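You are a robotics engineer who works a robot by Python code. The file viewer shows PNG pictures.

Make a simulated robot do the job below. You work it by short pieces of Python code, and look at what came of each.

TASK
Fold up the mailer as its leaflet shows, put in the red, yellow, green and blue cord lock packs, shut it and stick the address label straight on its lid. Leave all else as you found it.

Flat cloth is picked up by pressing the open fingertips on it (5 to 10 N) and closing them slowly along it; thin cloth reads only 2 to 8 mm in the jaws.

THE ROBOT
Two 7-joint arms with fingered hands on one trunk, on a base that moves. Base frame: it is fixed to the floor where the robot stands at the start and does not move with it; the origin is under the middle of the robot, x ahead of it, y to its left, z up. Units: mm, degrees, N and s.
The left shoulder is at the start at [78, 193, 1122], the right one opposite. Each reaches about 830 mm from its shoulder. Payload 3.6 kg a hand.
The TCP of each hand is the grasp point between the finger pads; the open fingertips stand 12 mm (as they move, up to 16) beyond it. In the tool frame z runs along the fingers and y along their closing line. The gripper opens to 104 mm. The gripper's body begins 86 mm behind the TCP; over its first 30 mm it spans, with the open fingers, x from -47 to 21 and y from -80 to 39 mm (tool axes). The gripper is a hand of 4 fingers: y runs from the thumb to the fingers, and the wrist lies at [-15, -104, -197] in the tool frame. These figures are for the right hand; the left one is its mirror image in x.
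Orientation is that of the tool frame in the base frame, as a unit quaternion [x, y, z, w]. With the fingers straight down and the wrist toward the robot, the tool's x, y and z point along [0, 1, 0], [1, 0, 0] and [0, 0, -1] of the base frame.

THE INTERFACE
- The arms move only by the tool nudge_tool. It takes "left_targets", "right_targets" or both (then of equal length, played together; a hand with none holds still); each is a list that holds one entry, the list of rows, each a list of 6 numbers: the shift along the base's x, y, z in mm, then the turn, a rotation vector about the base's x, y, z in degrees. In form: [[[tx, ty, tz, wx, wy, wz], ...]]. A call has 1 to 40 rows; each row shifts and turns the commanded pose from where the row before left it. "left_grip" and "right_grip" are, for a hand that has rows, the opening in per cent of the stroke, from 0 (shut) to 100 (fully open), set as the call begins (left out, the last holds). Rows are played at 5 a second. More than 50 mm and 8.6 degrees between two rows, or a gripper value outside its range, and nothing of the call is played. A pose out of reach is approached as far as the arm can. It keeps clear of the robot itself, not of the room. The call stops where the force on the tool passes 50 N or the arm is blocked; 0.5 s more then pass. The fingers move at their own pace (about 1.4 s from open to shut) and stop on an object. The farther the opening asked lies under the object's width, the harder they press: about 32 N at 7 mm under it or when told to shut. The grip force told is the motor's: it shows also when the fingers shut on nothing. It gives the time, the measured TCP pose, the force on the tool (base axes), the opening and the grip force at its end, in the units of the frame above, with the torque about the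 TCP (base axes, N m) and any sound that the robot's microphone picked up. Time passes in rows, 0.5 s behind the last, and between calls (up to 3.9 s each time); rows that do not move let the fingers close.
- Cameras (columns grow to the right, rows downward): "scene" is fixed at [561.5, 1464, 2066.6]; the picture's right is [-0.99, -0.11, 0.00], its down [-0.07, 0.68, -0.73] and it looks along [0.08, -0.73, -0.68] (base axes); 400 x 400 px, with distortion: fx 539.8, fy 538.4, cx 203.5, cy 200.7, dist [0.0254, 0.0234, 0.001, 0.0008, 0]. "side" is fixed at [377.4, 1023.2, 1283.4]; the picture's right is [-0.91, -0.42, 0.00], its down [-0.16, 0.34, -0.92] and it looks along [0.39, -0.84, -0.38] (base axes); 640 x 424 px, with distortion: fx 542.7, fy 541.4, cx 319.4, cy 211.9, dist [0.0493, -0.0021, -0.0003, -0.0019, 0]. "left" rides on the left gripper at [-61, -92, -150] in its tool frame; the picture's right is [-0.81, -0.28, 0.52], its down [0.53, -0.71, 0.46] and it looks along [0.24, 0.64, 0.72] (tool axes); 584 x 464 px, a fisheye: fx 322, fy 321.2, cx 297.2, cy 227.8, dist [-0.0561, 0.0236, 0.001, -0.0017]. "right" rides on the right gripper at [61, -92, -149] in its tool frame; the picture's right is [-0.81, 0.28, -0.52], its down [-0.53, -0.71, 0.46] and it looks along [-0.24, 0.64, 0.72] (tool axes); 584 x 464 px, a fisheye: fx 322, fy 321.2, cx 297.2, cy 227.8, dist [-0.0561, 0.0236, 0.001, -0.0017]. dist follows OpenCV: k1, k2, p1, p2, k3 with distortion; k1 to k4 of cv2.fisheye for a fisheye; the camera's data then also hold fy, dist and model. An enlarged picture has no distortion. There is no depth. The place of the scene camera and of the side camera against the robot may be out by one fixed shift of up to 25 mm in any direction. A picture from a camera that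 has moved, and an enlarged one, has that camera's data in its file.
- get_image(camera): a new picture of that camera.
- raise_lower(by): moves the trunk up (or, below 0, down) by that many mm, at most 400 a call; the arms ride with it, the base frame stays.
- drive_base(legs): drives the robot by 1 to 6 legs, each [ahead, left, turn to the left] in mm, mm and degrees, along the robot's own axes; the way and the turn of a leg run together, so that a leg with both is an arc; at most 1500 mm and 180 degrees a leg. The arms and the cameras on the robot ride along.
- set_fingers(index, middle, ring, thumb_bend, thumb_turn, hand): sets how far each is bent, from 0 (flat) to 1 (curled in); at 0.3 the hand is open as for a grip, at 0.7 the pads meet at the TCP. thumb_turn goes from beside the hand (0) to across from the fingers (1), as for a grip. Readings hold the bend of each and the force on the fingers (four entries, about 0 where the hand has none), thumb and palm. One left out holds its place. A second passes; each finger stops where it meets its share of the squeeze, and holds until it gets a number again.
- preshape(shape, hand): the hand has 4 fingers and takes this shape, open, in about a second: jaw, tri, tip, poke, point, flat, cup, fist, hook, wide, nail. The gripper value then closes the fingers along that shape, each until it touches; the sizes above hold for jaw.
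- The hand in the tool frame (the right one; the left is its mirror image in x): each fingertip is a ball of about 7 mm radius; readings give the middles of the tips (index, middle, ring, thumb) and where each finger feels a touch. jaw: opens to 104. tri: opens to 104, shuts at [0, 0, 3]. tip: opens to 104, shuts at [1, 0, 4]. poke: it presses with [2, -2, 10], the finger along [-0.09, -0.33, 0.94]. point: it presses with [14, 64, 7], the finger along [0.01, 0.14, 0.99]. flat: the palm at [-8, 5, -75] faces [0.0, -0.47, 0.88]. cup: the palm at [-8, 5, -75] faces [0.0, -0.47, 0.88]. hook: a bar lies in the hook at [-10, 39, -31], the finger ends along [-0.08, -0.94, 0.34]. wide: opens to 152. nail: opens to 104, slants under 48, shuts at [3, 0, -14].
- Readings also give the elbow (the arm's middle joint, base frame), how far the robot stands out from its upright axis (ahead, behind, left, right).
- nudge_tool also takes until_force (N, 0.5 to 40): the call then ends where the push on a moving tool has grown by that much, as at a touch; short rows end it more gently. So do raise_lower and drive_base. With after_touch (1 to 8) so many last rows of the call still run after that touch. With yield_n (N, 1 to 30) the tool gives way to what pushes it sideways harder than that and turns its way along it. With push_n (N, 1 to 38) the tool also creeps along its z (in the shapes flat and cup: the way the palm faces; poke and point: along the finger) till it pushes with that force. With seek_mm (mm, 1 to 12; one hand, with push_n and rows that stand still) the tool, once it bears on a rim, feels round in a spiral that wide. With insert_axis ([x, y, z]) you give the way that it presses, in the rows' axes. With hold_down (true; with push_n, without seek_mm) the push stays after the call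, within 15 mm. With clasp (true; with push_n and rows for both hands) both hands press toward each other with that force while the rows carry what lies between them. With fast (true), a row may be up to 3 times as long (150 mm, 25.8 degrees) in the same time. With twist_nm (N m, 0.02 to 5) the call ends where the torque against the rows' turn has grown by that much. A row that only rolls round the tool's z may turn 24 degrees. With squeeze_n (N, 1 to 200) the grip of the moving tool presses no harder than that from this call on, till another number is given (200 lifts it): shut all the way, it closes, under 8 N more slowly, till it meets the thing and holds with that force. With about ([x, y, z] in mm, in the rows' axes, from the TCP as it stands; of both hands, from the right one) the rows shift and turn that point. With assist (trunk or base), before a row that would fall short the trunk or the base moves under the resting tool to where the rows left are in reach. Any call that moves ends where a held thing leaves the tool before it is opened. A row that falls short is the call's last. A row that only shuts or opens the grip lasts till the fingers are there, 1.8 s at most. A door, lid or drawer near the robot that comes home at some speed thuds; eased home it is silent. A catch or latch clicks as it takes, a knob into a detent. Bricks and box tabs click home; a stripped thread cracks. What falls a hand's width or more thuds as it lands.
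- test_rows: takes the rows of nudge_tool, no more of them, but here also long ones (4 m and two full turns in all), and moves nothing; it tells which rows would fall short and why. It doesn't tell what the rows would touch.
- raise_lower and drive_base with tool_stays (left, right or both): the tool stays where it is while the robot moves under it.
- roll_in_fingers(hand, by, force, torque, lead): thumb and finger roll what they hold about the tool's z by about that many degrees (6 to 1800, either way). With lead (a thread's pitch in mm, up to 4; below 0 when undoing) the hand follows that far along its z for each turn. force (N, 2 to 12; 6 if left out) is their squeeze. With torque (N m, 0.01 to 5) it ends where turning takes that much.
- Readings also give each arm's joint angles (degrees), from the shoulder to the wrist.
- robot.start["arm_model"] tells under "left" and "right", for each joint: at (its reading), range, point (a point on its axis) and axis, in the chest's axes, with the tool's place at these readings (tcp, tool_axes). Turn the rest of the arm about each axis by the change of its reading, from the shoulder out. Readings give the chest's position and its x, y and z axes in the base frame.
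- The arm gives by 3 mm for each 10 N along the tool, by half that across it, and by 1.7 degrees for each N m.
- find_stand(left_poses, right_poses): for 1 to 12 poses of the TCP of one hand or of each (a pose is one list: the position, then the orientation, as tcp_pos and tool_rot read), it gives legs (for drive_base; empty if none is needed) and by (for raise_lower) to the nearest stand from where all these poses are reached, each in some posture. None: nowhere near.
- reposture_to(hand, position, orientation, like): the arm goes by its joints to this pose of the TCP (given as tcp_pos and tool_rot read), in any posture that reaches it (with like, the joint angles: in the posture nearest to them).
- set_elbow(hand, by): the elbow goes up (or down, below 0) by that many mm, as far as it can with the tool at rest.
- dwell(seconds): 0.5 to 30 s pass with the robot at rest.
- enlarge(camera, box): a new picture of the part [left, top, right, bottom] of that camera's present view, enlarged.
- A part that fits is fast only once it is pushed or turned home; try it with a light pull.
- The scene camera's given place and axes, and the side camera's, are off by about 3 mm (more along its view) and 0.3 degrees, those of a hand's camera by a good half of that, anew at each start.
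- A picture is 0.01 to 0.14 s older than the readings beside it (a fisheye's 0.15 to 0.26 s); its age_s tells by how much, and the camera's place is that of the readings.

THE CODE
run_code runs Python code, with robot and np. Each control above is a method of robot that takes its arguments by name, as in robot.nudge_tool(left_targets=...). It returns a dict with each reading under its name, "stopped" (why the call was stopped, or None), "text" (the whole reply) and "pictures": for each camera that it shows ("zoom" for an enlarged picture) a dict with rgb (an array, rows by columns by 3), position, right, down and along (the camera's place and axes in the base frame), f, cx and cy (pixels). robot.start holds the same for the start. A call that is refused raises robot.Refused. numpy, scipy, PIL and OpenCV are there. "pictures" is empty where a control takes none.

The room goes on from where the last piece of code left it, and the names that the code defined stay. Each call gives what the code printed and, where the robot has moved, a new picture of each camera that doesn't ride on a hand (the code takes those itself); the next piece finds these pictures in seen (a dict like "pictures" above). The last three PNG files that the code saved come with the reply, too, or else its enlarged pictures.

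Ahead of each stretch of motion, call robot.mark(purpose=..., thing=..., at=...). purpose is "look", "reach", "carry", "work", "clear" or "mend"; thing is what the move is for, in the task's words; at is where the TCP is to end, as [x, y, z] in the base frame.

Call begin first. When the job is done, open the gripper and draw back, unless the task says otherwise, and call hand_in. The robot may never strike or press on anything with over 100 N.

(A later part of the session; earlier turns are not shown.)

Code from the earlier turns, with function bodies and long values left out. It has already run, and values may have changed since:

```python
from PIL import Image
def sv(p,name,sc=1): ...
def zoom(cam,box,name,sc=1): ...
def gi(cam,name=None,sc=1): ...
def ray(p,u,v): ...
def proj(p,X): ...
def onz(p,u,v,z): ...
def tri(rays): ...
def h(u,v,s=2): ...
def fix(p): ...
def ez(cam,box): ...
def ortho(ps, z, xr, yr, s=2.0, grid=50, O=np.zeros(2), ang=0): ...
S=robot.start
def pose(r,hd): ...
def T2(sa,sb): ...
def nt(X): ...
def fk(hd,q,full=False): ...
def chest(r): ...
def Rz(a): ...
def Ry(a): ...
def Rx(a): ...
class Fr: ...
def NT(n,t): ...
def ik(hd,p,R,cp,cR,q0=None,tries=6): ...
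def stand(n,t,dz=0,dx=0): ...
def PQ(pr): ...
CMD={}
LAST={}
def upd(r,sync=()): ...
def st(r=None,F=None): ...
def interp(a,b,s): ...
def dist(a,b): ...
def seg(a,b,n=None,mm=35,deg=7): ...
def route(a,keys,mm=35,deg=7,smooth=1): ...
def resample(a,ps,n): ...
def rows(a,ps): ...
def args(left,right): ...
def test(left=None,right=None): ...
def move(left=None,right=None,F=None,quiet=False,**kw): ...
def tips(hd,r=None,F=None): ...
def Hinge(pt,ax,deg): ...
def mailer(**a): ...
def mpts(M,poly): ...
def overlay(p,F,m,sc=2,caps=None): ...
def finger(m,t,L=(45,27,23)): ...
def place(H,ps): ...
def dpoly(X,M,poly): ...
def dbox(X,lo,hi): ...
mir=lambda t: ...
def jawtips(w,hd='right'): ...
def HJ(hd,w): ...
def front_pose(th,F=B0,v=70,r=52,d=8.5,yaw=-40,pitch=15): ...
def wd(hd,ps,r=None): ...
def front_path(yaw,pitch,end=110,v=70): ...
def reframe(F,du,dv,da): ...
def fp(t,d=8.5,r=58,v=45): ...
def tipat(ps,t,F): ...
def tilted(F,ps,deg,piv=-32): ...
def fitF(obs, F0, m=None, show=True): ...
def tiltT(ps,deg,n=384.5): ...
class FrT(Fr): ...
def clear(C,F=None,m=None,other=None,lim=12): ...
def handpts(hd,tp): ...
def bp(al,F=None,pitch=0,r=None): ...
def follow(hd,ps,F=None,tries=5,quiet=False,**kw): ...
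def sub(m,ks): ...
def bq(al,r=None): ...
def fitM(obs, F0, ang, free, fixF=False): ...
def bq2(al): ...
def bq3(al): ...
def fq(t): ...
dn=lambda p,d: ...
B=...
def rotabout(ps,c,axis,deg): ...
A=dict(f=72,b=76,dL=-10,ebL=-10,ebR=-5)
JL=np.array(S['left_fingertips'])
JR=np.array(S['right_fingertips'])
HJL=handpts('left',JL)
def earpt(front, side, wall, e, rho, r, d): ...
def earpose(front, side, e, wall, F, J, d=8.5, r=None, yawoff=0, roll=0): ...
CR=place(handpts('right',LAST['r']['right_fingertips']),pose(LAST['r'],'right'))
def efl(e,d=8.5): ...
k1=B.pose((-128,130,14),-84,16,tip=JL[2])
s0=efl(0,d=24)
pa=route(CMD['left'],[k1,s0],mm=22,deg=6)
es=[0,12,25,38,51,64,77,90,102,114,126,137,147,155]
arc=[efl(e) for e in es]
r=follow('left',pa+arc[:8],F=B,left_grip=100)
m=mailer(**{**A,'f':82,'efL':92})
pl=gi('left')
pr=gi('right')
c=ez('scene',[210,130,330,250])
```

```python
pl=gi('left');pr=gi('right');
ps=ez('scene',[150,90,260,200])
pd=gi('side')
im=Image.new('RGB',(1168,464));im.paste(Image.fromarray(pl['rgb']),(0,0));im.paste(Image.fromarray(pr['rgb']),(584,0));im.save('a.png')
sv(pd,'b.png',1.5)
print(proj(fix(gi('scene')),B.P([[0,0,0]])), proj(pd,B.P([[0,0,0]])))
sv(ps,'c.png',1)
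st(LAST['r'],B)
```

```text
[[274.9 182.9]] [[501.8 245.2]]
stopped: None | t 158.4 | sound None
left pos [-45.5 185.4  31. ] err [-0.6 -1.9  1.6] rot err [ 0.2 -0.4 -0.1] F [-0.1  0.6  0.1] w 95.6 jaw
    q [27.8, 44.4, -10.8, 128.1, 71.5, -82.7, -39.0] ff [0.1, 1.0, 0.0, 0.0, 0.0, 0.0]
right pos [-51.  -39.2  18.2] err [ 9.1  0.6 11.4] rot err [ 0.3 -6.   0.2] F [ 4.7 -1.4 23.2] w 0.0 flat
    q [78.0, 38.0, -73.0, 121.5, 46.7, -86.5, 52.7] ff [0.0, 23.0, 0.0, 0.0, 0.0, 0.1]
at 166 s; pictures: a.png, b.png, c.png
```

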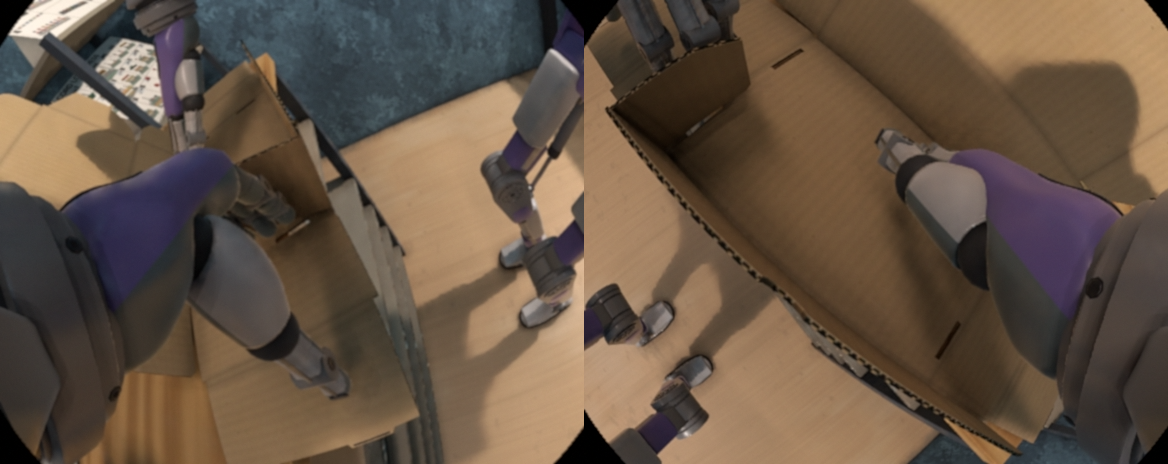

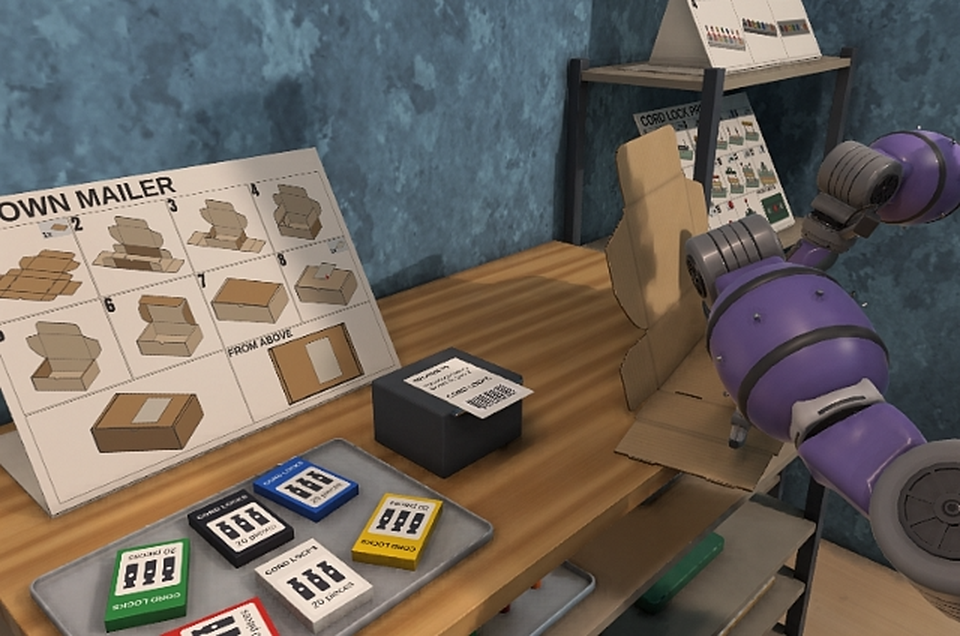

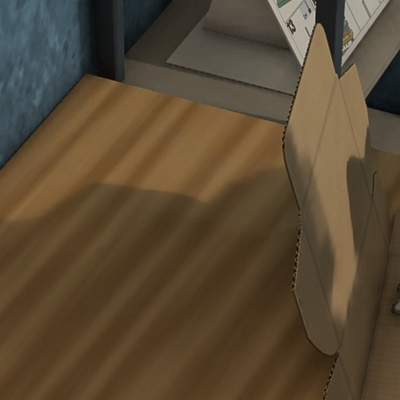

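```python
for p in arc[7:]:
    print(np.round(B.inv(p[0]),0), np.round(B.inv(p[0]+p[1].apply(np.array(JL)[:3])),0).tolist())
robot.mark(purpose='work',thing='mailer front left ear',at=list(map(float,arc[-1][0])))
r=follow('left',arc[8:],F=B)
pl=gi('left');pr=gi('right');
im=Image.new('RGB',(1168,464));im.paste(Image.fromarray(pl['rgb']),(0,0));im.paste(Image.fromarray(pr['rgb']),(584,0));im.save('a.png')
print(tips('left',F=B))
```

```text
[-45. 187.  29.] [[-51.0, 129.0, 26.0], [-34.0, 128.0, 26.0], [-17.0, 127.0, 29.0]]
[-39. 178.  28.] [[-45.0, 120.0, 25.0], [-27.0, 119.0, 24.0], [-11.0, 119.0, 28.0]]
[-35. 169.  29.] [[-41.0, 111.0, 26.0], [-24.0, 110.0, 25.0], [-7.0, 109.0, 29.0]]
[-34. 158.  29.] [[-40.0, 100.0, 26.0], [-22.0, 99.0, 25.0], [-6.0, 98.0, 29.0]]
[-36. 148.  29.] [[-42.0, 90.0, 26.0], [-24.0, 89.0, 25.0], [-7.0, 88.0, 28.0]]
[-40. 139.  28.] [[-45.0, 81.0, 25.0], [-28.0, 80.0, 24.0], [-11.0, 79.0, 28.0]]
[-45. 134.  27.] [[-51.0, 75.0, 24.0], [-33.0, 75.0, 24.0], [-17.0, 74.0, 27.0]]
stopped: None | t 168.4 | sound None
left pos [-44.9 133.4  28.6] err [ 0.1 -0.4  1.3] rot err [ 0.3 -0.4  0.1] F [ 1.1 -0.3  0.4] w 97.8 jaw
    q [34.9, 36.7, -19.7, 127.2, 63.4, -85.3, -33.2] ff [0.6, 0.0, 0.0, 0.0, 0.0, 0.0]
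right pos [-52.2 -39.6  19.2] err [ 7.8  0.3 12.4] rot err [ 0.3 -6.   0.2] F [ 4.6 -0.9 22.8] w 0.0 flat
    q [77.9, 38.0, -73.0, 121.4, 46.7, -86.5, 52.7] ff [0.0, 23.3, 0.1, 0.0, 0.1, 0.1]
[[-49.8  76.   25.3]
 [-33.8  74.6  24.4]
 [-16.9  74.7  28.1]
 [-45.3 193.1  27. ]]
at 170 s; pictures: scene, side, a.png
```

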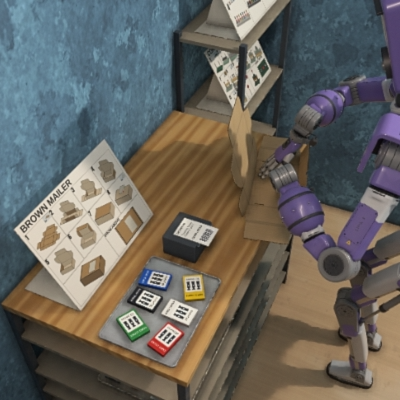

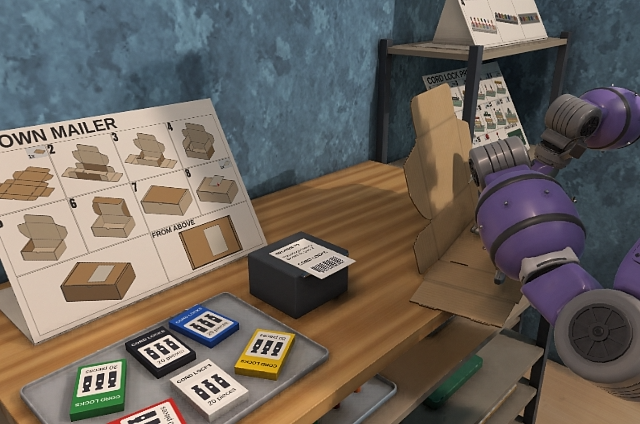

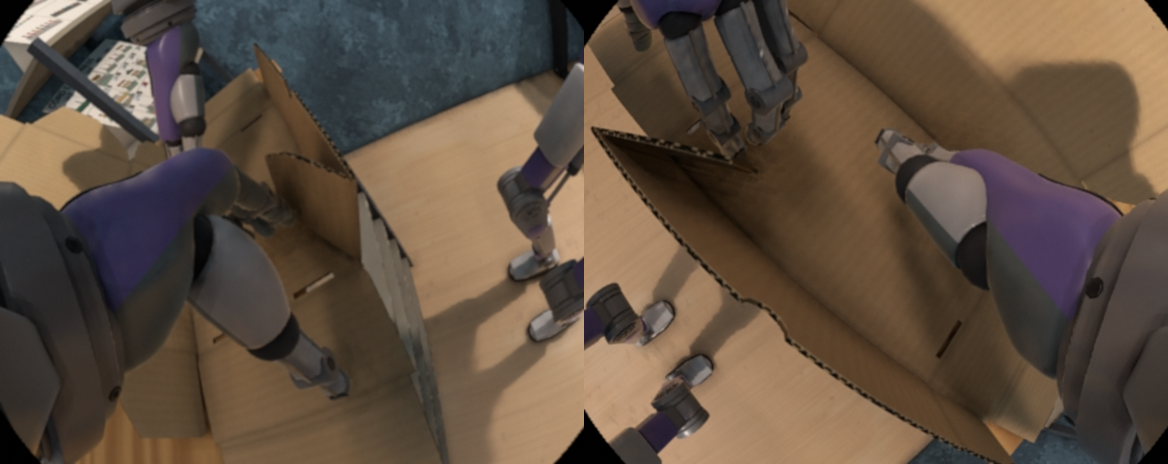

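```python
def ebl(e,d=8.5):return earpose(False,1,e,np.interp(e,[0,40],[78,82]),B,JL,d=d)
HR=place(handpts('right',LAST['r']['right_fingertips']),pose(LAST['r'],'right'))
def tp(p,J=JL):return np.round(B.inv(p[0]+p[1].apply(np.array(J)))[[0,2,3]],0).tolist()
for e,d in[(-15,22),(-10,8.5),(0,8.5),(15,8.5),(30,8.5),(45,8.5),(60,8.5),(75,8.5),(90,8.5),(105,8.5),(120,8.5),(135,8.5),(150,8.5)]:
    p=ebl(e,d);m=mailer(f=72,b=78,dL=-10,ebL=max(e,-10),efL=75,ebR=-5)
    print(e,tp(p),clear(place(HJL,p),B,m,HR,lim=14),wd('left',[p]))
m=mailer(f=80,b=76,dL=-10,ebL=-10,efL=150,ebR=-5)
overlay(pl,B,m,1.5).save('a.png')
```

```text
-15 [[117.0, 165.0, 17.0], [151.0, 164.0, 19.0], [122.0, 283.0, 17.0]] ['table:thumbD 12', 'ebL:indexM 4'] [479]
-10 [[100.0, 171.0, 20.0], [134.0, 169.0, 23.0], [105.0, 288.0, 20.0]] ['ebL:indexM -9'] [462]
0 [[91.0, 173.0, 22.0], [125.0, 171.0, 25.0], [96.0, 291.0, 22.0]] ['ebL:indexM -9'] [453]
15 [[76.0, 174.0, 24.0], [110.0, 172.0, 27.0], [81.0, 292.0, 25.0]] ['ebL:indexM -8'] [438]
30 [[61.0, 171.0, 26.0], [95.0, 170.0, 29.0], [66.0, 289.0, 26.0]] ['ebL:indexM -4'] [424]
45 [[47.0, 164.0, 27.0], [81.0, 163.0, 30.0], [53.0, 282.0, 27.0]] ['ebL:indexD -1'] [410]
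60 [[35.0, 155.0, 28.0], [69.0, 154.0, 31.0], [40.0, 273.0, 28.0]] ['ebL:middleM -2'] [397]
75 [[24.0, 143.0, 29.0], [58.0, 141.0, 32.0], [29.0, 261.0, 29.0]] ['ebL:middleM -4'] [386]
90 [[17.0, 127.0, 29.0], [51.0, 126.0, 32.0], [22.0, 245.0, 29.0]] ['ebL:middleM -7'] [378]
105 [[9.0, 119.0, 23.0], [43.0, 118.0, 25.0], [15.0, 237.0, 23.0]] ['ebL:ringM -1'] [374]
120 [[6.0, 107.0, 23.0], [40.0, 105.0, 26.0], [11.0, 225.0, 23.0]] ['ebL:ringM 1'] [370]
135 [[7.0, 93.0, 23.0], [41.0, 92.0, 26.0], [12.0, 211.0, 23.0]] ['ebL:ringD 1'] [372]
150 [[13.0, 80.0, 22.0], [47.0, 78.0, 25.0], [18.0, 197.0, 22.0]] ['ebL:ringD 1'] [379]
at 170 s; pictures: a.png
```

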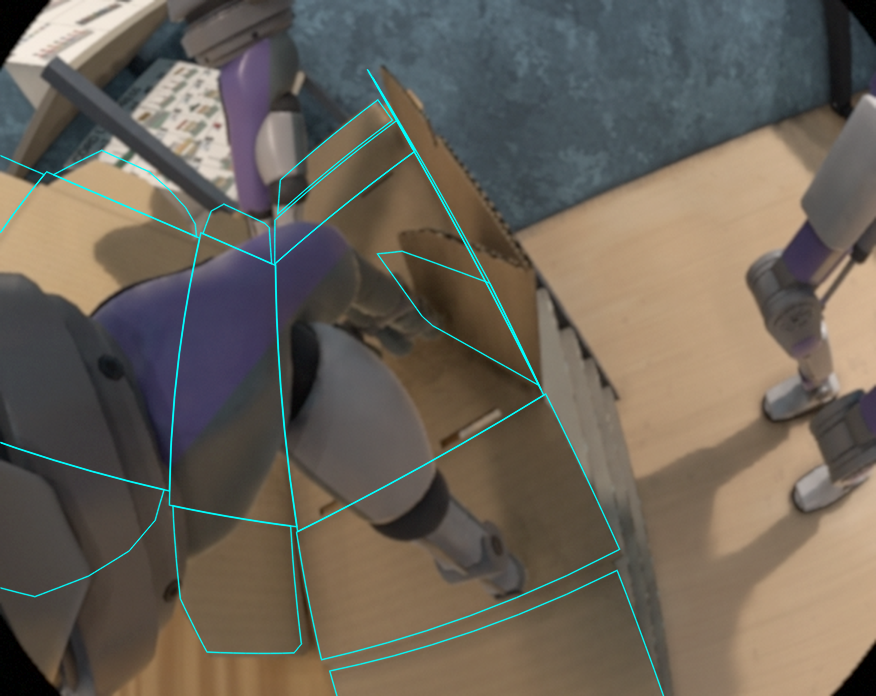

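```python
keys=[efl(e,d) for e,d in[(140,9),(125,10),(108,11),(90,13),(70,16)]]
keys=[(p[0]+np.array([0,0,2]),p[1]) for p in keys]
k2=[B.pose((-15,190,33),-90,tip=JL[0]),B.pose((40,213,30),-90,tip=JL[0]),B.pose((105,214,25),-90,tip=JL[0]),B.pose((122,195,21),-90,tip=JL[0]),B.pose((118,170,20),-90,tip=JL[0])]
ps=route(CMD['left'],[k+(18,) for k in keys]+k2,mm=28)
m=mailer(f=72,b=76,dL=-10,ebL=-10,efL=70,ebR=-5)
for p in ps:print(tp(p)[0],clear(place(HJL,p),B,m,HR,lim=10))
test(left=ps)
```

```text
[-43.0, 88.0, 27.0] []
[-40.0, 102.0, 28.0] ['efL:indexP 9']
[-42.0, 116.0, 28.0] ['efL:indexP -4']
[-46.0, 126.0, 28.0] ['efL:indexM -9']
[-51.0, 134.0, 28.0] ['efL:indexD -6']
[-57.0, 145.0, 28.0] ['efL:middleM -9']
[-58.0, 156.0, 28.0] ['efL:ringM 0']
[-48.0, 167.0, 29.0] ['efL:middleM 9']
[-31.0, 179.0, 31.0] []
[-14.0, 189.0, 32.0] []
[3.0, 198.0, 32.0] []
[22.0, 205.0, 31.0] []
[41.0, 211.0, 30.0] []
[62.0, 213.0, 28.0] []
[83.0, 214.0, 27.0] ['ebL:middleM 7']
[104.0, 209.0, 24.0] []
[117.0, 193.0, 22.0] ['ebL:indexM 7']
[118.0, 170.0, 20.0] ['ebL:indexM 4']
every row is in reach
left fingertips at the last pose, as now bent (base frame): [[592.0, 173.0, 844.0], [609.0, 171.0, 844.0], [625.0, 170.0, 848.0], [609.0, 291.0, 846.0]]
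at 170 s; pictures: scene, side
```

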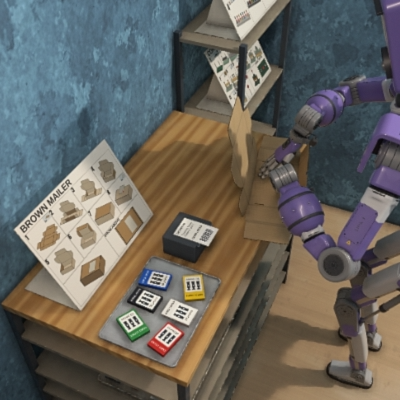

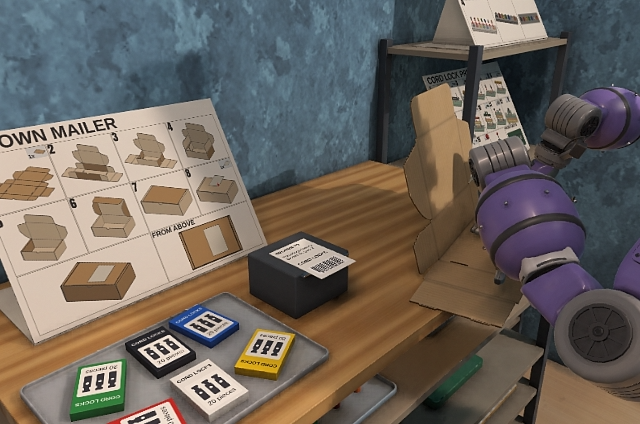

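```python
k2=[B.pose((-18,190,33),-90,tip=JL[0]),B.pose((40,218,30),-90,tip=JL[0]),B.pose((108,219,25),-90,tip=JL[0]),B.pose((126,197,21),-90,tip=JL[0]),B.pose((122,172,20),-90,tip=JL[0])]
ps=route(CMD['left'],[k+(18,) for k in keys]+k2,mm=28)
robot.mark(purpose='reach',thing='mailer back left ear',at=list(map(float,ps[-1][0])))
r=follow('left',ps,F=B)
pl=gi('left');pr=gi('right');pd=ez('side',[400,130,600,330])
m=mailer(f=72,b=76,dL=-10,ebL=-10,efL=70,ebR=-5)
overlay(pl,B,m,1.5).save('a.png');overlay(pr,B,m,1.5).save('b.png');overlay(pd,B,m,1.5).save('c.png')
```

```text
stopped: None | t 173.7 | sound None
left pos [128.1 230.5  25.6] err [0.4 0.2 2.7] rot err [ 0.2 -0.  -0.2] F [-0.6  0.7 -0.3] w 96.5 jaw
    q [56.6, 39.0, -17.9, 84.6, 77.3, -88.3, -62.4] ff [0.0, 0.1, 0.1, 0.0, 0.0, 0.0]
right pos [-52.6 -39.7  19.2] err [ 7.4  0.3 12.4] rot err [ 0.3 -6.   0.2] F [ 2.9 -1.  23.5] w 0.0 flat
    q [77.9, 38.0, -73.0, 121.4, 46.7, -86.4, 52.7] ff [0.0, 23.8, 0.0, 0.0, 0.0, 0.0]
at 175 s; pictures: scene, side, a.png, b.png, c.png
```

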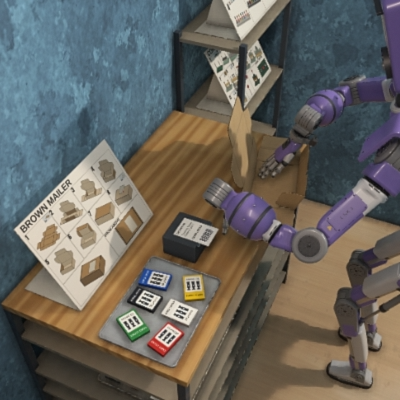

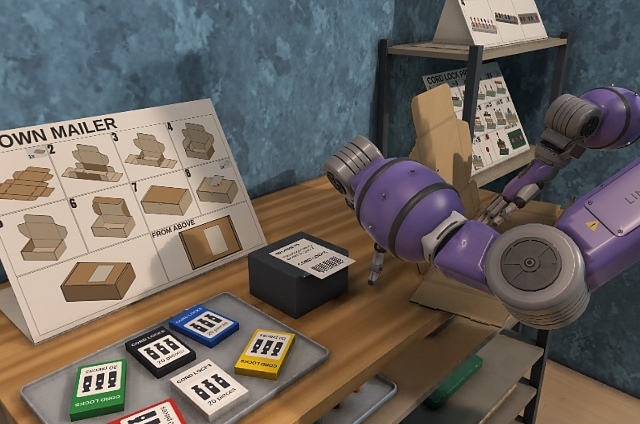

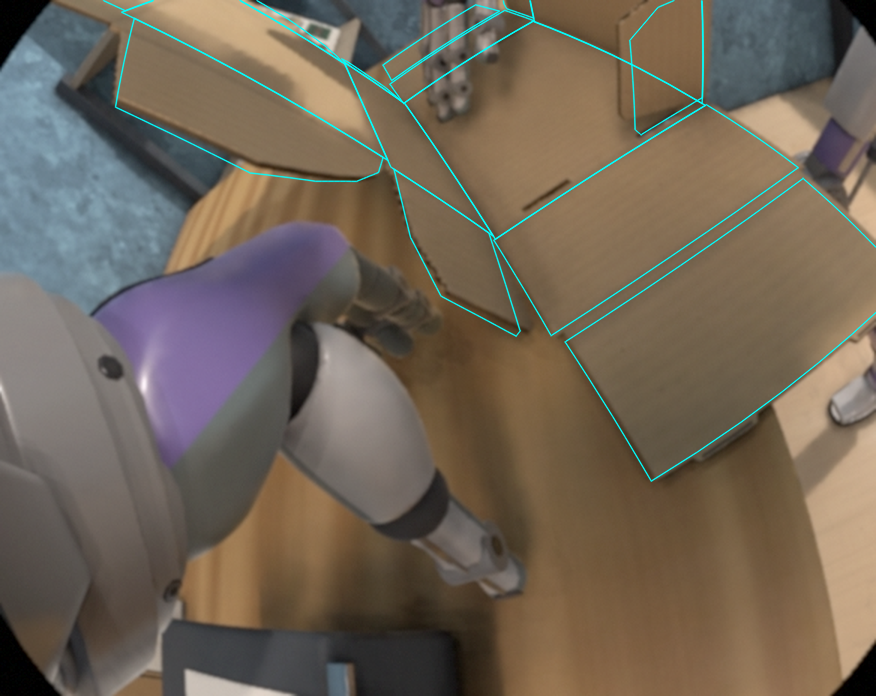

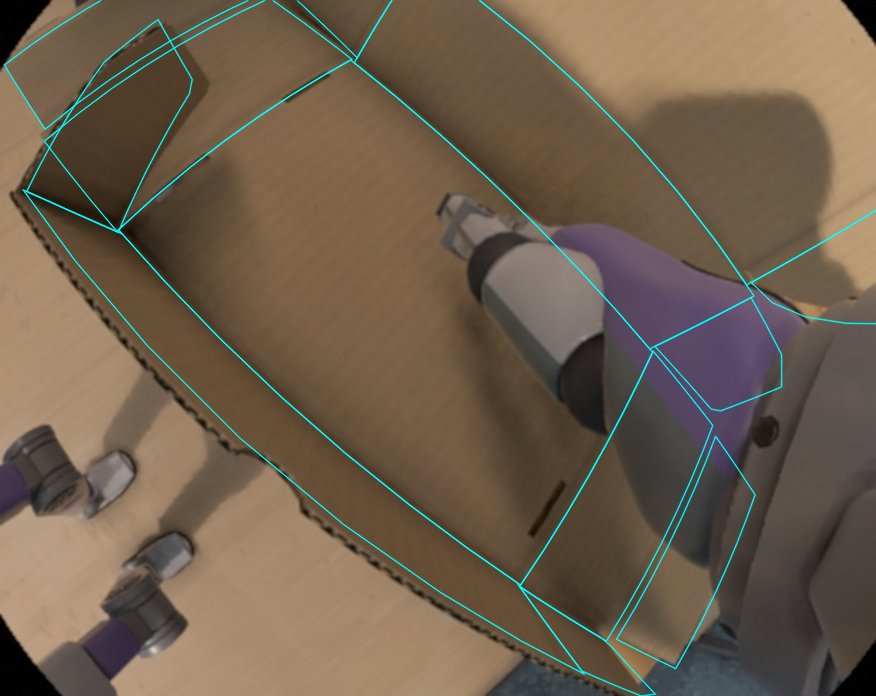

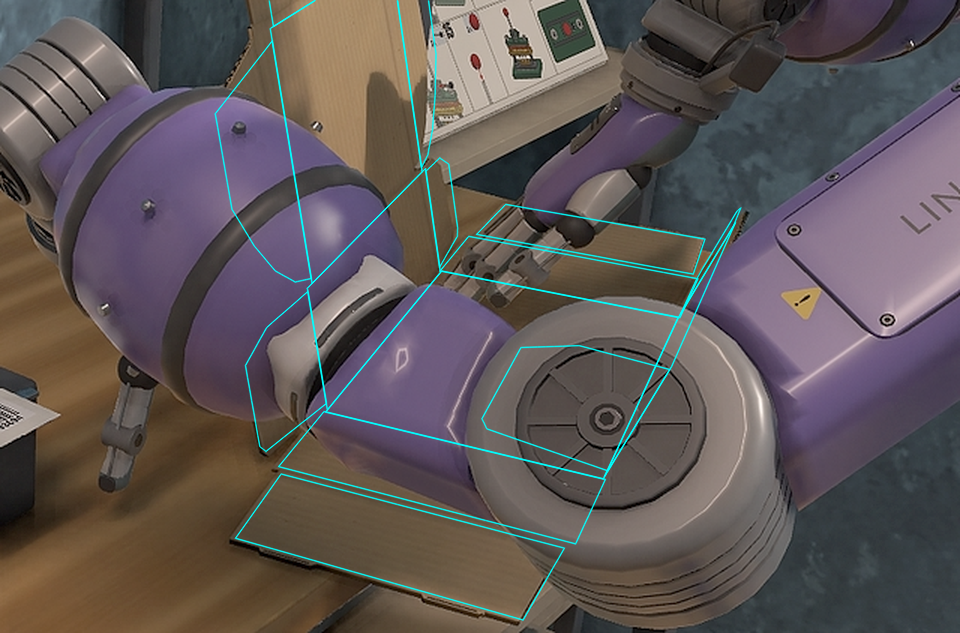

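```python
A.update(f=68,efL=77)
def earpose2(front,side,e,wall,F,J,d=8.5,r=None,yawoff=0,roll=0,pitch=0):
    first,last=(2,0) if front else (0,2)
    r=np.interp(e,[0,90,150],[24,19,17]) if r is None else r
    if e<=90: fi=first;rho=np.interp(e,[0,50,90],[54,56,64])
    else: fi=last;rho=np.interp(e,[90,125,150],[30,46,56])
    return F.pose(earpt(front,side,wall,e,rho,r,d),-90*side+yawoff,pitch,roll,tip=J[fi])
def ebl(e,d=8.5):return earpose2(False,1,e,np.interp(e,[0,40,90,150],[78,85,84,78]),B,JL,d=d,pitch=np.interp(e,[-10,80],[0,12]),roll=np.interp(e,[90,150],[0,-6]))
arcb=[]
for e in [-8,4,17,30,43,56,68,80,90,102,114,126,137,147]:
    p=ebl(e);arcb.append(p)
    o=[]
    for b in(76,92):
        m=mailer(f=68,b=b,dL=-10,ebL=max(e,-10),efL=77,ebR=-5);o.append(clear(place(HJL,p),B,m,HR,lim=14))
    print(e,tp(p),o)
test(left=arcb)
```

```text
-8 [[98.0, 171.0, 19.0], [132.0, 170.0, 21.0], [103.0, 289.0, 18.0]] [['table:thumbD 13', 'ebL:indexM -9'], ['table:thumbD 13', 'ebL:indexM 1']]
4 [[86.0, 174.0, 21.0], [120.0, 172.0, 24.0], [92.0, 291.0, 17.0]] [['table:thumbD 12', 'ebL:indexM -9'], ['table:thumbD 12', 'ebL:indexM 4']]
17 [[73.0, 174.0, 23.0], [107.0, 172.0, 25.0], [78.0, 291.0, 15.0]] [['table:thumbD 10', 'ebL:indexM -9', 'iL:thumbD 13'], ['table:thumbD 10', 'ebL:indexD 4', 'iL:thumbD 13']]
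30 [[60.0, 171.0, 23.0], [94.0, 170.0, 26.0], [65.0, 288.0, 12.0]] [['table:thumbD 7', 'ebL:indexM -5', 'iL:thumbD 8'], ['table:thumbD 7', 'ebL:indexD 3', 'iL:thumbD 8']]
43 [[47.0, 166.0, 23.0], [81.0, 164.0, 26.0], [53.0, 282.0, 8.0]] [['table:thumbD 3', 'ebL:indexD -2', 'iL:thumbD 1'], ['table:thumbD 3', 'ebL:indexD 2', 'iL:thumbD 1']]
56 [[36.0, 158.0, 23.0], [71.0, 157.0, 26.0], [42.0, 274.0, 5.0]] [['table:thumbD 0', 'ebL:indexD -1', 'iL:thumbD -3'], ['table:thumbD 0', 'ebL:indexD 2', 'iL:thumbD -3']]
68 [[27.0, 149.0, 24.0], [61.0, 148.0, 27.0], [33.0, 265.0, 3.0]] [['table:thumbD -2', 'ebL:indexD -1', 'iL:thumbD -5'], ['table:thumbD -2', 'ebL:indexD 1', 'iL:thumbD -5']]
80 [[20.0, 138.0, 24.0], [54.0, 137.0, 27.0], [25.0, 253.0, -0.0]] [['table:thumbD -5', 'ebL:middleM -1', 'iL:thumbD -8'], ['table:thumbD -5', 'ebL:indexD 1', 'iL:thumbD -8']]
90 [[15.0, 127.0, 24.0], [49.0, 127.0, 27.0], [21.0, 243.0, -0.0]] [['table:thumbD -5', 'ebL:middleM -3', 'iL:thumbD -8'], ['table:thumbD -5', 'ebL:middleM -3', 'iL:thumbD -8']]
102 [[9.0, 121.0, 19.0], [43.0, 120.0, 22.0], [14.0, 236.0, -5.0]] [['table:thumbD -10', 'base:middleD 11', 'efL:indexM 14', 'ebL:ringD 0', 'sL:middleD 11', 'iL:thumbD -6'], ['table:thumbD -10', 'base:middleD 11', 'efL:indexM 14', 'ebL:ringD -1', 'sL:middleD 11', 'iL:thumbD -6']]
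114 [[5.0, 111.0, 21.0], [39.0, 110.0, 22.0], [11.0, 226.0, -4.0]] [['table:thumbD -9', 'base:middleD 13', 'ebL:ringD 1', 'iL:thumbD -7'], ['table:thumbD -9', 'base:middleD 13', 'ebL:ringD -2', 'iL:thumbD -7']]
126 [[4.0, 100.0, 22.0], [38.0, 99.0, 23.0], [9.0, 215.0, -2.0]] [['table:thumbD -7', 'base:middleD 14', 'ebL:ringD 1', 'sL:thumbD 9', 'iL:thumbD -9'], ['table:thumbD -7', 'base:middleD 14', 'ebL:ringD -3', 'sL:thumbD 9', 'iL:thumbD -9']]
137 [[6.0, 89.0, 23.0], [40.0, 88.0, 23.0], [11.0, 204.0, -2.0]] [['table:thumbD -7', 'base:middleD 14', 'ebL:ringD 1', 'sL:thumbD -2', 'iL:thumbD -9'], ['table:thumbD -7', 'base:middleD 14', 'ebL:ringM -4', 'sL:thumbD -2', 'iL:thumbD -9']]
147 [[10.0, 79.0, 23.0], [44.0, 78.0, 23.0], [16.0, 194.0, -2.0]] [['table:thumbD -7', 'base:middleD 14', 'ebL:ringD 1', 'sL:thumbD -9', 'iL:thumbD 0'], ['table:thumbD -7', 'base:middleD 14', 'back:ringP 13', 'lid:ringP 11', 'ebL:ringM -6', 'dL:palm 7', 'sL:thumbD -9', 'iL:thumbD 0']]
every row is in reach
left fingertips at the last pose, as now bent (base frame): [[476.0, 92.0, 848.0], [493.0, 90.0, 845.0], [510.0, 89.0, 847.0], [493.0, 208.0, 823.0]]
at 178 s; pictures: scene, side
```

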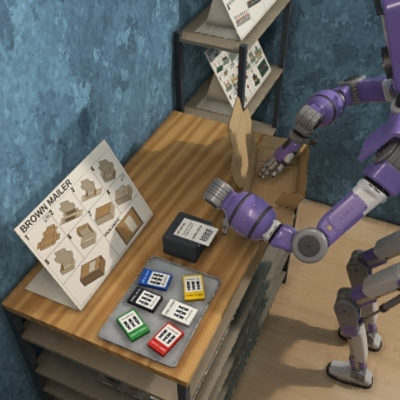

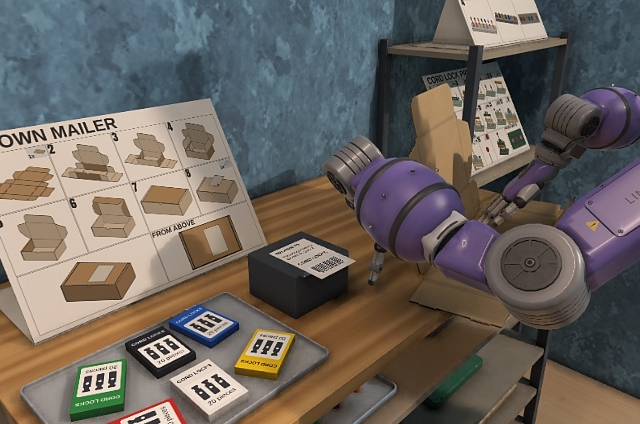

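```python
def ebl(e,d=8.5):return earpose2(False,1,e,np.interp(e,[0,40,90,150],[78,85,84,78]),B,JL,d=d,pitch=np.interp(e,[-10,80],[0,3]),roll=np.interp(e,[90,150],[0,4]))
arcb=[];bad=[]
for e in [-8,4,17,30,43,56,68,80,90,102,114,126,137,147]:
    p=ebl(e);arcb.append(p)
    m=mailer(f=68,b=80,dL=-10,ebL=max(e,-10),efL=77,ebR=-5);o=[x for x in clear(place(HJL,p),B,m,HR,lim=8) if not x.startswith('ebL')]
    print(e,tp(p),o);bad+=o
```

```text
-8 [[98.0, 171.0, 19.0], [132.0, 170.0, 21.0], [103.0, 289.0, 19.0]] []
4 [[86.0, 174.0, 21.0], [120.0, 172.0, 24.0], [92.0, 291.0, 20.0]] []
17 [[73.0, 174.0, 23.0], [107.0, 172.0, 25.0], [78.0, 291.0, 21.0]] []
30 [[60.0, 171.0, 23.0], [94.0, 170.0, 26.0], [65.0, 289.0, 20.0]] []
43 [[47.0, 166.0, 23.0], [81.0, 164.0, 26.0], [53.0, 283.0, 19.0]] []
56 [[36.0, 158.0, 23.0], [71.0, 157.0, 26.0], [42.0, 276.0, 19.0]] []
68 [[27.0, 149.0, 24.0], [61.0, 148.0, 26.0], [33.0, 267.0, 18.0]] []
80 [[20.0, 138.0, 24.0], [54.0, 137.0, 27.0], [25.0, 256.0, 18.0]] []
90 [[15.0, 127.0, 24.0], [49.0, 126.0, 27.0], [21.0, 245.0, 18.0]] []
102 [[9.0, 121.0, 18.0], [43.0, 120.0, 22.0], [15.0, 239.0, 12.0]] ['table:thumbD 7', 'iL:thumbD 4']
114 [[5.0, 111.0, 19.0], [39.0, 110.0, 22.0], [11.0, 229.0, 13.0]] ['table:thumbD 8', 'iL:thumbD 5']
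126 [[4.0, 100.0, 19.0], [38.0, 99.0, 23.0], [10.0, 217.0, 13.0]] ['iL:thumbD 5']
137 [[6.0, 89.0, 19.0], [40.0, 88.0, 23.0], [12.0, 206.0, 13.0]] ['table:thumbD 8', 'sL:thumbD 8', 'iL:thumbD 5']
147 [[10.0, 79.0, 18.0], [44.0, 78.0, 23.0], [16.0, 196.0, 12.0]] ['table:thumbD 7', 'sL:thumbD 4', 'iL:thumbD 6']
at 178 s; pictures: none, as the robot has not moved
```

```python
arcb=[(p[0]+np.array([0,0,2 if i>8 else 0]),p[1]) for i,p in enumerate(arcb)]
robot.mark(purpose='work',thing='mailer back left ear',at=list(map(float,arcb[-1][0])))
r=follow('left',seg(CMD['left'],arcb[0],2)+arcb[1:9],F=B)
pl=gi('left');pr=gi('right');pd=ez('scene',[200,100,330,230])
m=mailer(f=68,b=82,dL=-10,ebL=90,efL=77,ebR=-5)
overlay(pl,B,m,1.5).save('a.png');overlay(pr,B,m,1.5).save('b.png');overlay(pd,B,m,2).save('c.png')
```

```text
stopped: None | t 180.5 | sound None
left pos [ 21.7 185.4  23.9] err [ 0.6 -0.5 -0. ] rot err [ 0.1 -0.   0.2] F [ 0.3  1.5 -0.5] w 98.8 jaw
    q [37.8, 41.1, -13.3, 112.3, 75.5, -82.6, -47.7] ff [0.1, 1.1, 0.1, 0.0, 0.1, 0.0]
right pos [-52.2 -39.5  19.3] err [ 7.8  0.4 12.5] rot err [ 0.3 -6.   0.2] F [ 4.2 -0.1 24.2] w 0.0 flat
    q [77.9, 38.0, -73.1, 121.4, 46.7, -86.3, 52.6] ff [0.0, 23.6, 0.0, 0.1, 0.0, 0.0]
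at 181 s; pictures: scene, side, a.png, b.png, c.png
```

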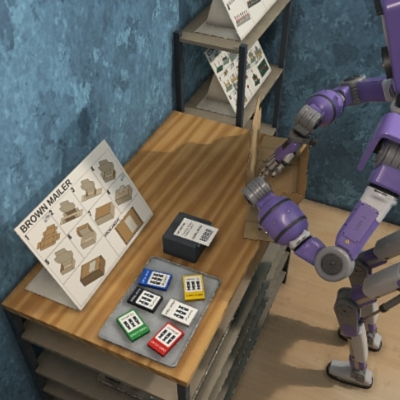

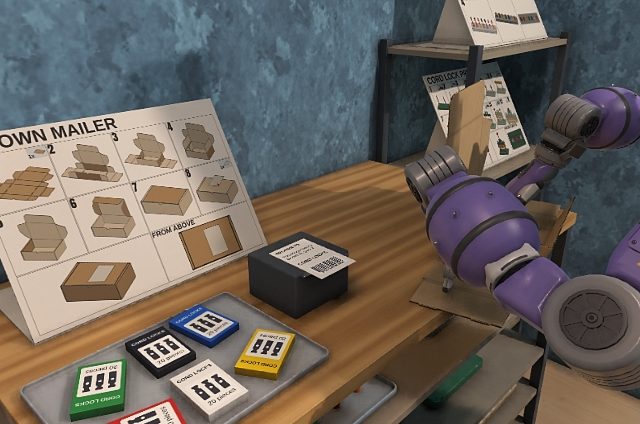

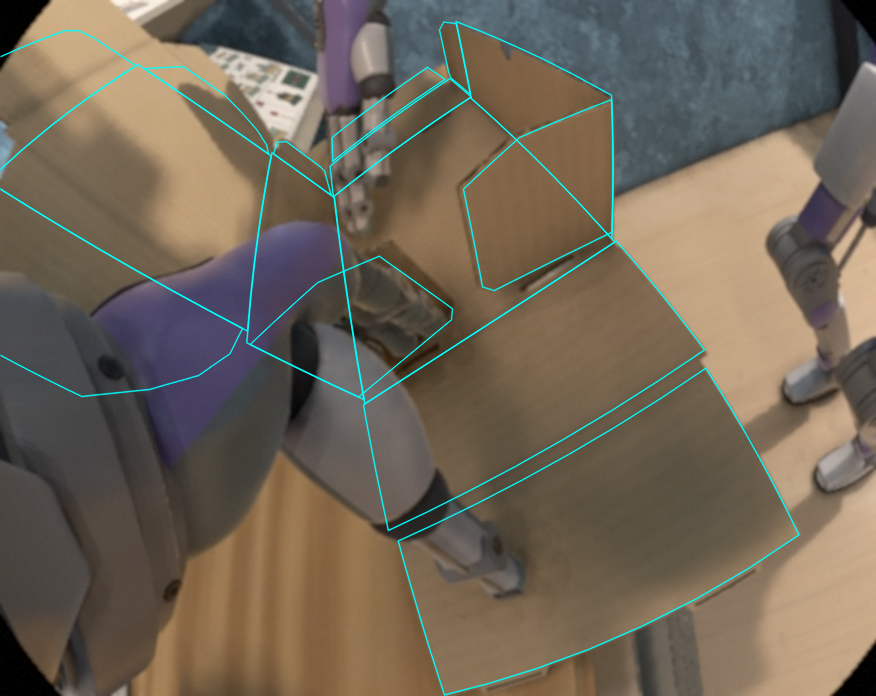

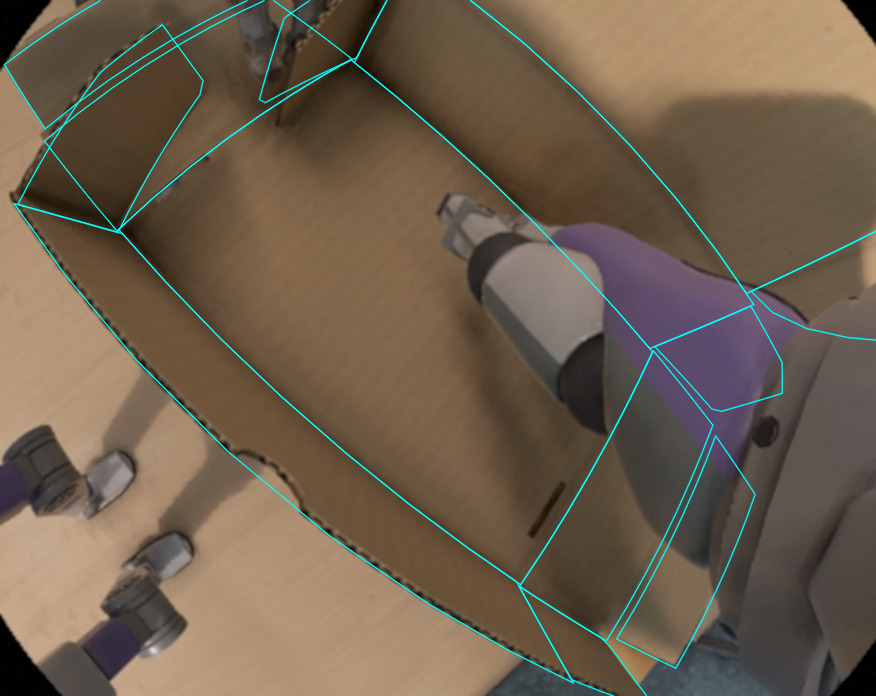

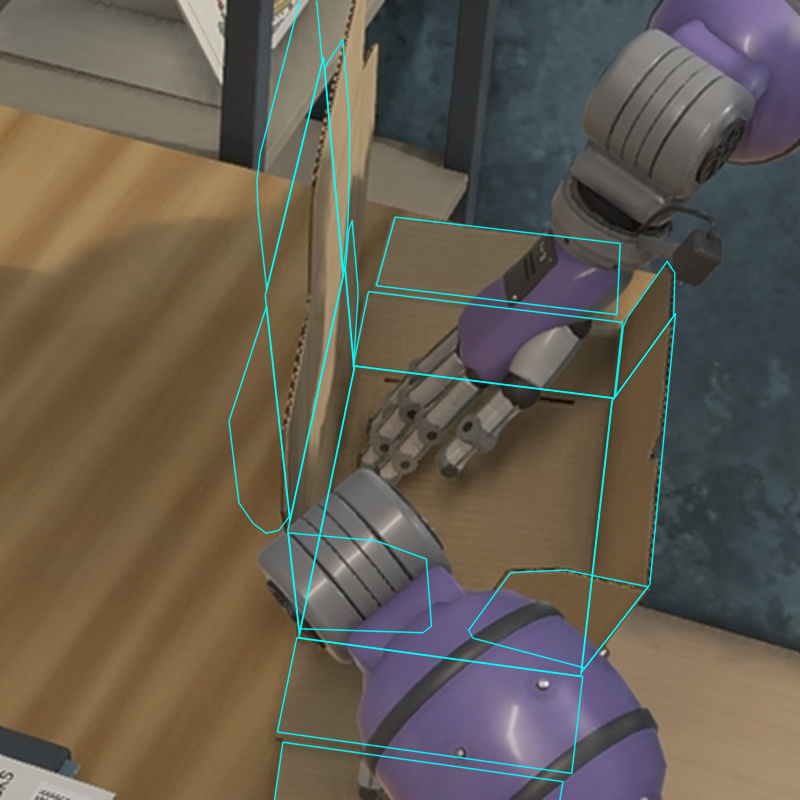

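```python
def sidept(side,t1,t2,L,off=0,u=0):
    # point on the inner wall, L from its crease, off towards its outer face
    a1=np.radians(t1);a2=np.radians(t1+t2/2);a3=np.radians(t1+t2)
    v=122+75*np.cos(a1)+7*np.cos(a2)+L*np.cos(a3)+off*np.sin(a3)
    w=-1.5+75*np.sin(a1)+7*np.sin(a2)+L*np.sin(a3)-off*np.cos(a3)
    return np.array([u,side*v,w])
def pinchpose(F,side,t1,t2,pitch,u=-42,L=24,yawoff=0,roll=0):
    return F.pose(sidept(side,t1,t2,L,0,u),-90*side+yawoff,pitch,roll,tip=[0,0,3.5])
plan=[(0,0,76),(15,0,61),(30,0,46),(38,12,20),(42,30,-2),(48,45,-18),(65,42,-22),(80,38,-22),(92,35,-22)]
ks=[pinchpose(B,1,*x) for x in plan]
pre=B.pose((-42,310,-1.5),-90,76,tip=[0,0,3.5])
print(wd('left',[pre]+ks))
for k in [pre]+ks: print(np.round(B.inv(k[0])),np.round(nt(k[0]+k[1].apply([15,-104,-197]))))
ps=route(CMD['left'],[B.pose((-20,260,80),-90,20),pre]+ks,mm=48,deg=8.4,smooth=0);print(len(ps))
test(left=[B.pose((-20,260,80),-90,20),pre]+ks)
print([ (j['range']) for j in robot.start['arm_model']['left']['joints']] if 'joints' in robot.start['arm_model']['left'] else robot.start['arm_model']['left'])
```

```text
[569, 538, 474, 411, 334, 300, 301, 311, 321, 330]
[-42. 313.  -1.] [287. 668. 770.]
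[-42. 231.  -1.] [305. 588. 770.]
[-42. 227.  28.] [304. 591. 856.]
[-42. 216.  54.] [309. 571. 940.]
[-42. 203.  71.] [ 323.  511. 1045.]
[-42. 189.  81.] [ 341.  431. 1105.]
[-42. 172.  88.] [ 358.  357. 1131.]
[-42. 146. 100.] [ 367.  316. 1145.]
[-42. 121. 104.] [ 373.  292. 1149.]
[-42. 101. 102.] [ 377.  273. 1148.]
28
every row is in reach
left fingertips at the last pose, as now bent (base frame): [[416.0, 68.0, 903.0], [432.0, 65.0, 901.0], [449.0, 63.0, 905.0], [432.0, 175.0, 948.0]]
{'at': [26.62, 76.04, 51.44, 130.73, 87.79, -103.4, 30.26], 'range': [[-66.0, 170.0], [-23.0, 147.0], [-147.0, 147.0], [2.0, 144.0], [-164.0, 164.0], [-115.0, 115.0], [-172.0, 172.0]], 'point': [[20.0, 124.6, 0.0], [20.0, 192.6, 0.0], [30.1, 283.4, -20.2], [60.1, 500.9, -39.4], [75.2, 480.7, 53.9], [93.7, 384.7, 223.6], [144.8, 384.7, 203.4]], 'axis': [[0.0, -1.0, 0.0], [0.894, 0.0, 0.4481], [-0.1081, -0.9705, 0.2157], [0.9701, -0.1504, -0.1904], [-0.094, 0.4903, -0.8665], [-0.186, -0.8637, -0.4685], [-0.9296, 0.0003, 0.3686]], 'slides': [False, False, False, False, False, False, False], 'tcp': [285.5, 369.7, 109.6], 'tool_axes': [[0.0003, 1.0, 0.0001], [0.8538, -0.0003, 0.5206], [0.5206, -0.0001, -0.8538]]}
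at 181 s; pictures: scene, side
```

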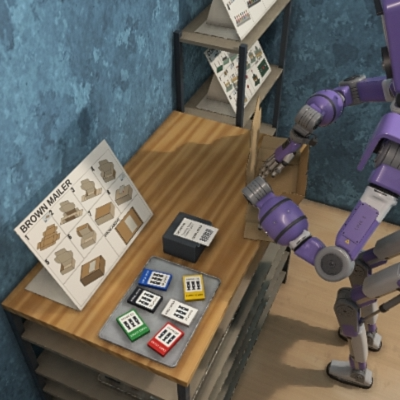

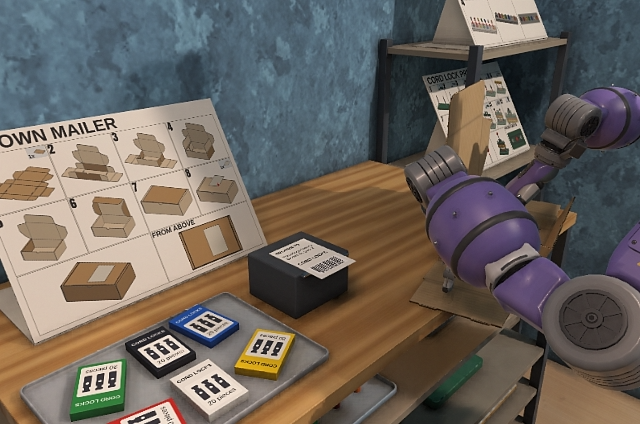

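```python
back=[ebl(e,d) for e,d in[(135,9),(118,10),(100,11),(85,14)]]
back=[(p[0]+np.array([0,0,4]),p[1]) for p in back]
J45=np.array(JL,float).copy();J45[:3,1]=31;J45[3,1]=-31
HJ45=handpts('left',J45)
k3=[B.pose((8,240,50),-90,12),B.pose((-25,295,52),-90,35),B.pose((-42,322,22),-90,62),pre]
ps2=route(back[-1],k3,mm=35,deg=8)
m=mailer(f=68,b=85,dL=-10,ebL=75,efL=77,ebR=-5)
for i,p in enumerate(ps2):print(np.round(B.inv(p[0])),clear(place(HJL,p),B,m,HR,lim=8) if i<6 else '',clear(place(HJ45,p),B,m,HR,lim=8))
```

```text
[ 16. 218.  39.] [] []
[  7. 239.  47.] [] []
[ -3. 258.  51.] [] []
[-14. 277.  51.] [] []
[-23. 292.  50.] [] []
[-29. 302.  44.] [] []
[-33. 308.  37.]  []
[-38. 315.  29.]  []
[-41. 319.  21.]  []
[-42. 318.  11.]  []
[-42. 313.  -1.]  []
at 181 s; pictures: none, as the robot has not moved
```

```python
r=follow('left',arcb[9:],F=B)
pr=gi('right');sv(pr,'a.png',1)
robot.mark(purpose='reach',thing='mailer left side wall',at=list(map(float,pre[0])))
r=follow('left',route(CMD['left'],back,mm=20,smooth=0)+ps2[:1],F=B,quiet=True)
r=follow('left',ps2[1:],F=B,left_grip=46)
pl=gi('left');pr=gi('right');pd=ez('side',[380,170,580,370])
m=mailer(f=68,b=78,dL=-10,ebL=75,efL=77,ebR=-5)
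im=Image.new('RGB',(1752,696));im.paste(overlay(pl,B,m,1.5),(0,0));im.paste(overlay(pr,B,m,1.5),(876,0));im.save('b.png')
overlay(pd,B,m,1.5).save('c.png');print(r['left_fingertips'])
```

```text
stopped: None | t 182.3 | sound None
left pos [ 15.1 136.7  21.1] err [-0.9 -0.5  1.2] rot err [-0.2 -0.2  0.2] F [0.  0.9 0.5] w 98.7 jaw
    q [39.1, 36.4, -18.8, 116.4, 66.7, -79.8, -43.0] ff [0.0, 0.1, 0.7, 0.0, 0.0, 0.0]
right pos [-52.3 -39.4  19.3] err [ 7.7  0.5 12.5] rot err [ 0.3 -5.9  0.3] F [ 4.1 -1.2 24. ] w 0.0 flat
    q [77.9, 38.0, -73.1, 121.4, 46.7, -86.3, 52.6] ff [0.1, 23.5, 0.0, 0.0, 0.0, 0.0]
stopped: None | t 186.2 | sound None
left pos [-42.6 312.5   1.3] err [-0.7 -0.8  2. ] rot err [-0.2 -0.1  0.3] F [ 0.1 -0.5 -0.2] w 47.3 jaw
    q [24.8, 31.6, 10.6, 50.9, 139.9, -115.7, -111.8] ff [0.0, 0.1, 0.0, 0.0, 0.1, 0.0]
right pos [-51.9 -38.9  19.5] err [ 8.2  1.  12.7] rot err [ 0.3 -6.   0.2] F [ 2.  -1.5 24. ] w 0.0 flat
    q [77.9, 38.1, -73.0, 121.6, 46.7, -86.5, 52.8] ff [0.0, 24.2, 0.0, 0.0, 0.0, 0.0]
[[-6.3, 31.0, 3.9], [11.3, 30.3, 4.0], [26.8, 31.0, 0.4], [-0.2, -32.2, 3.3]]
at 186 s; pictures: scene, side, a.png, b.png, c.png
```

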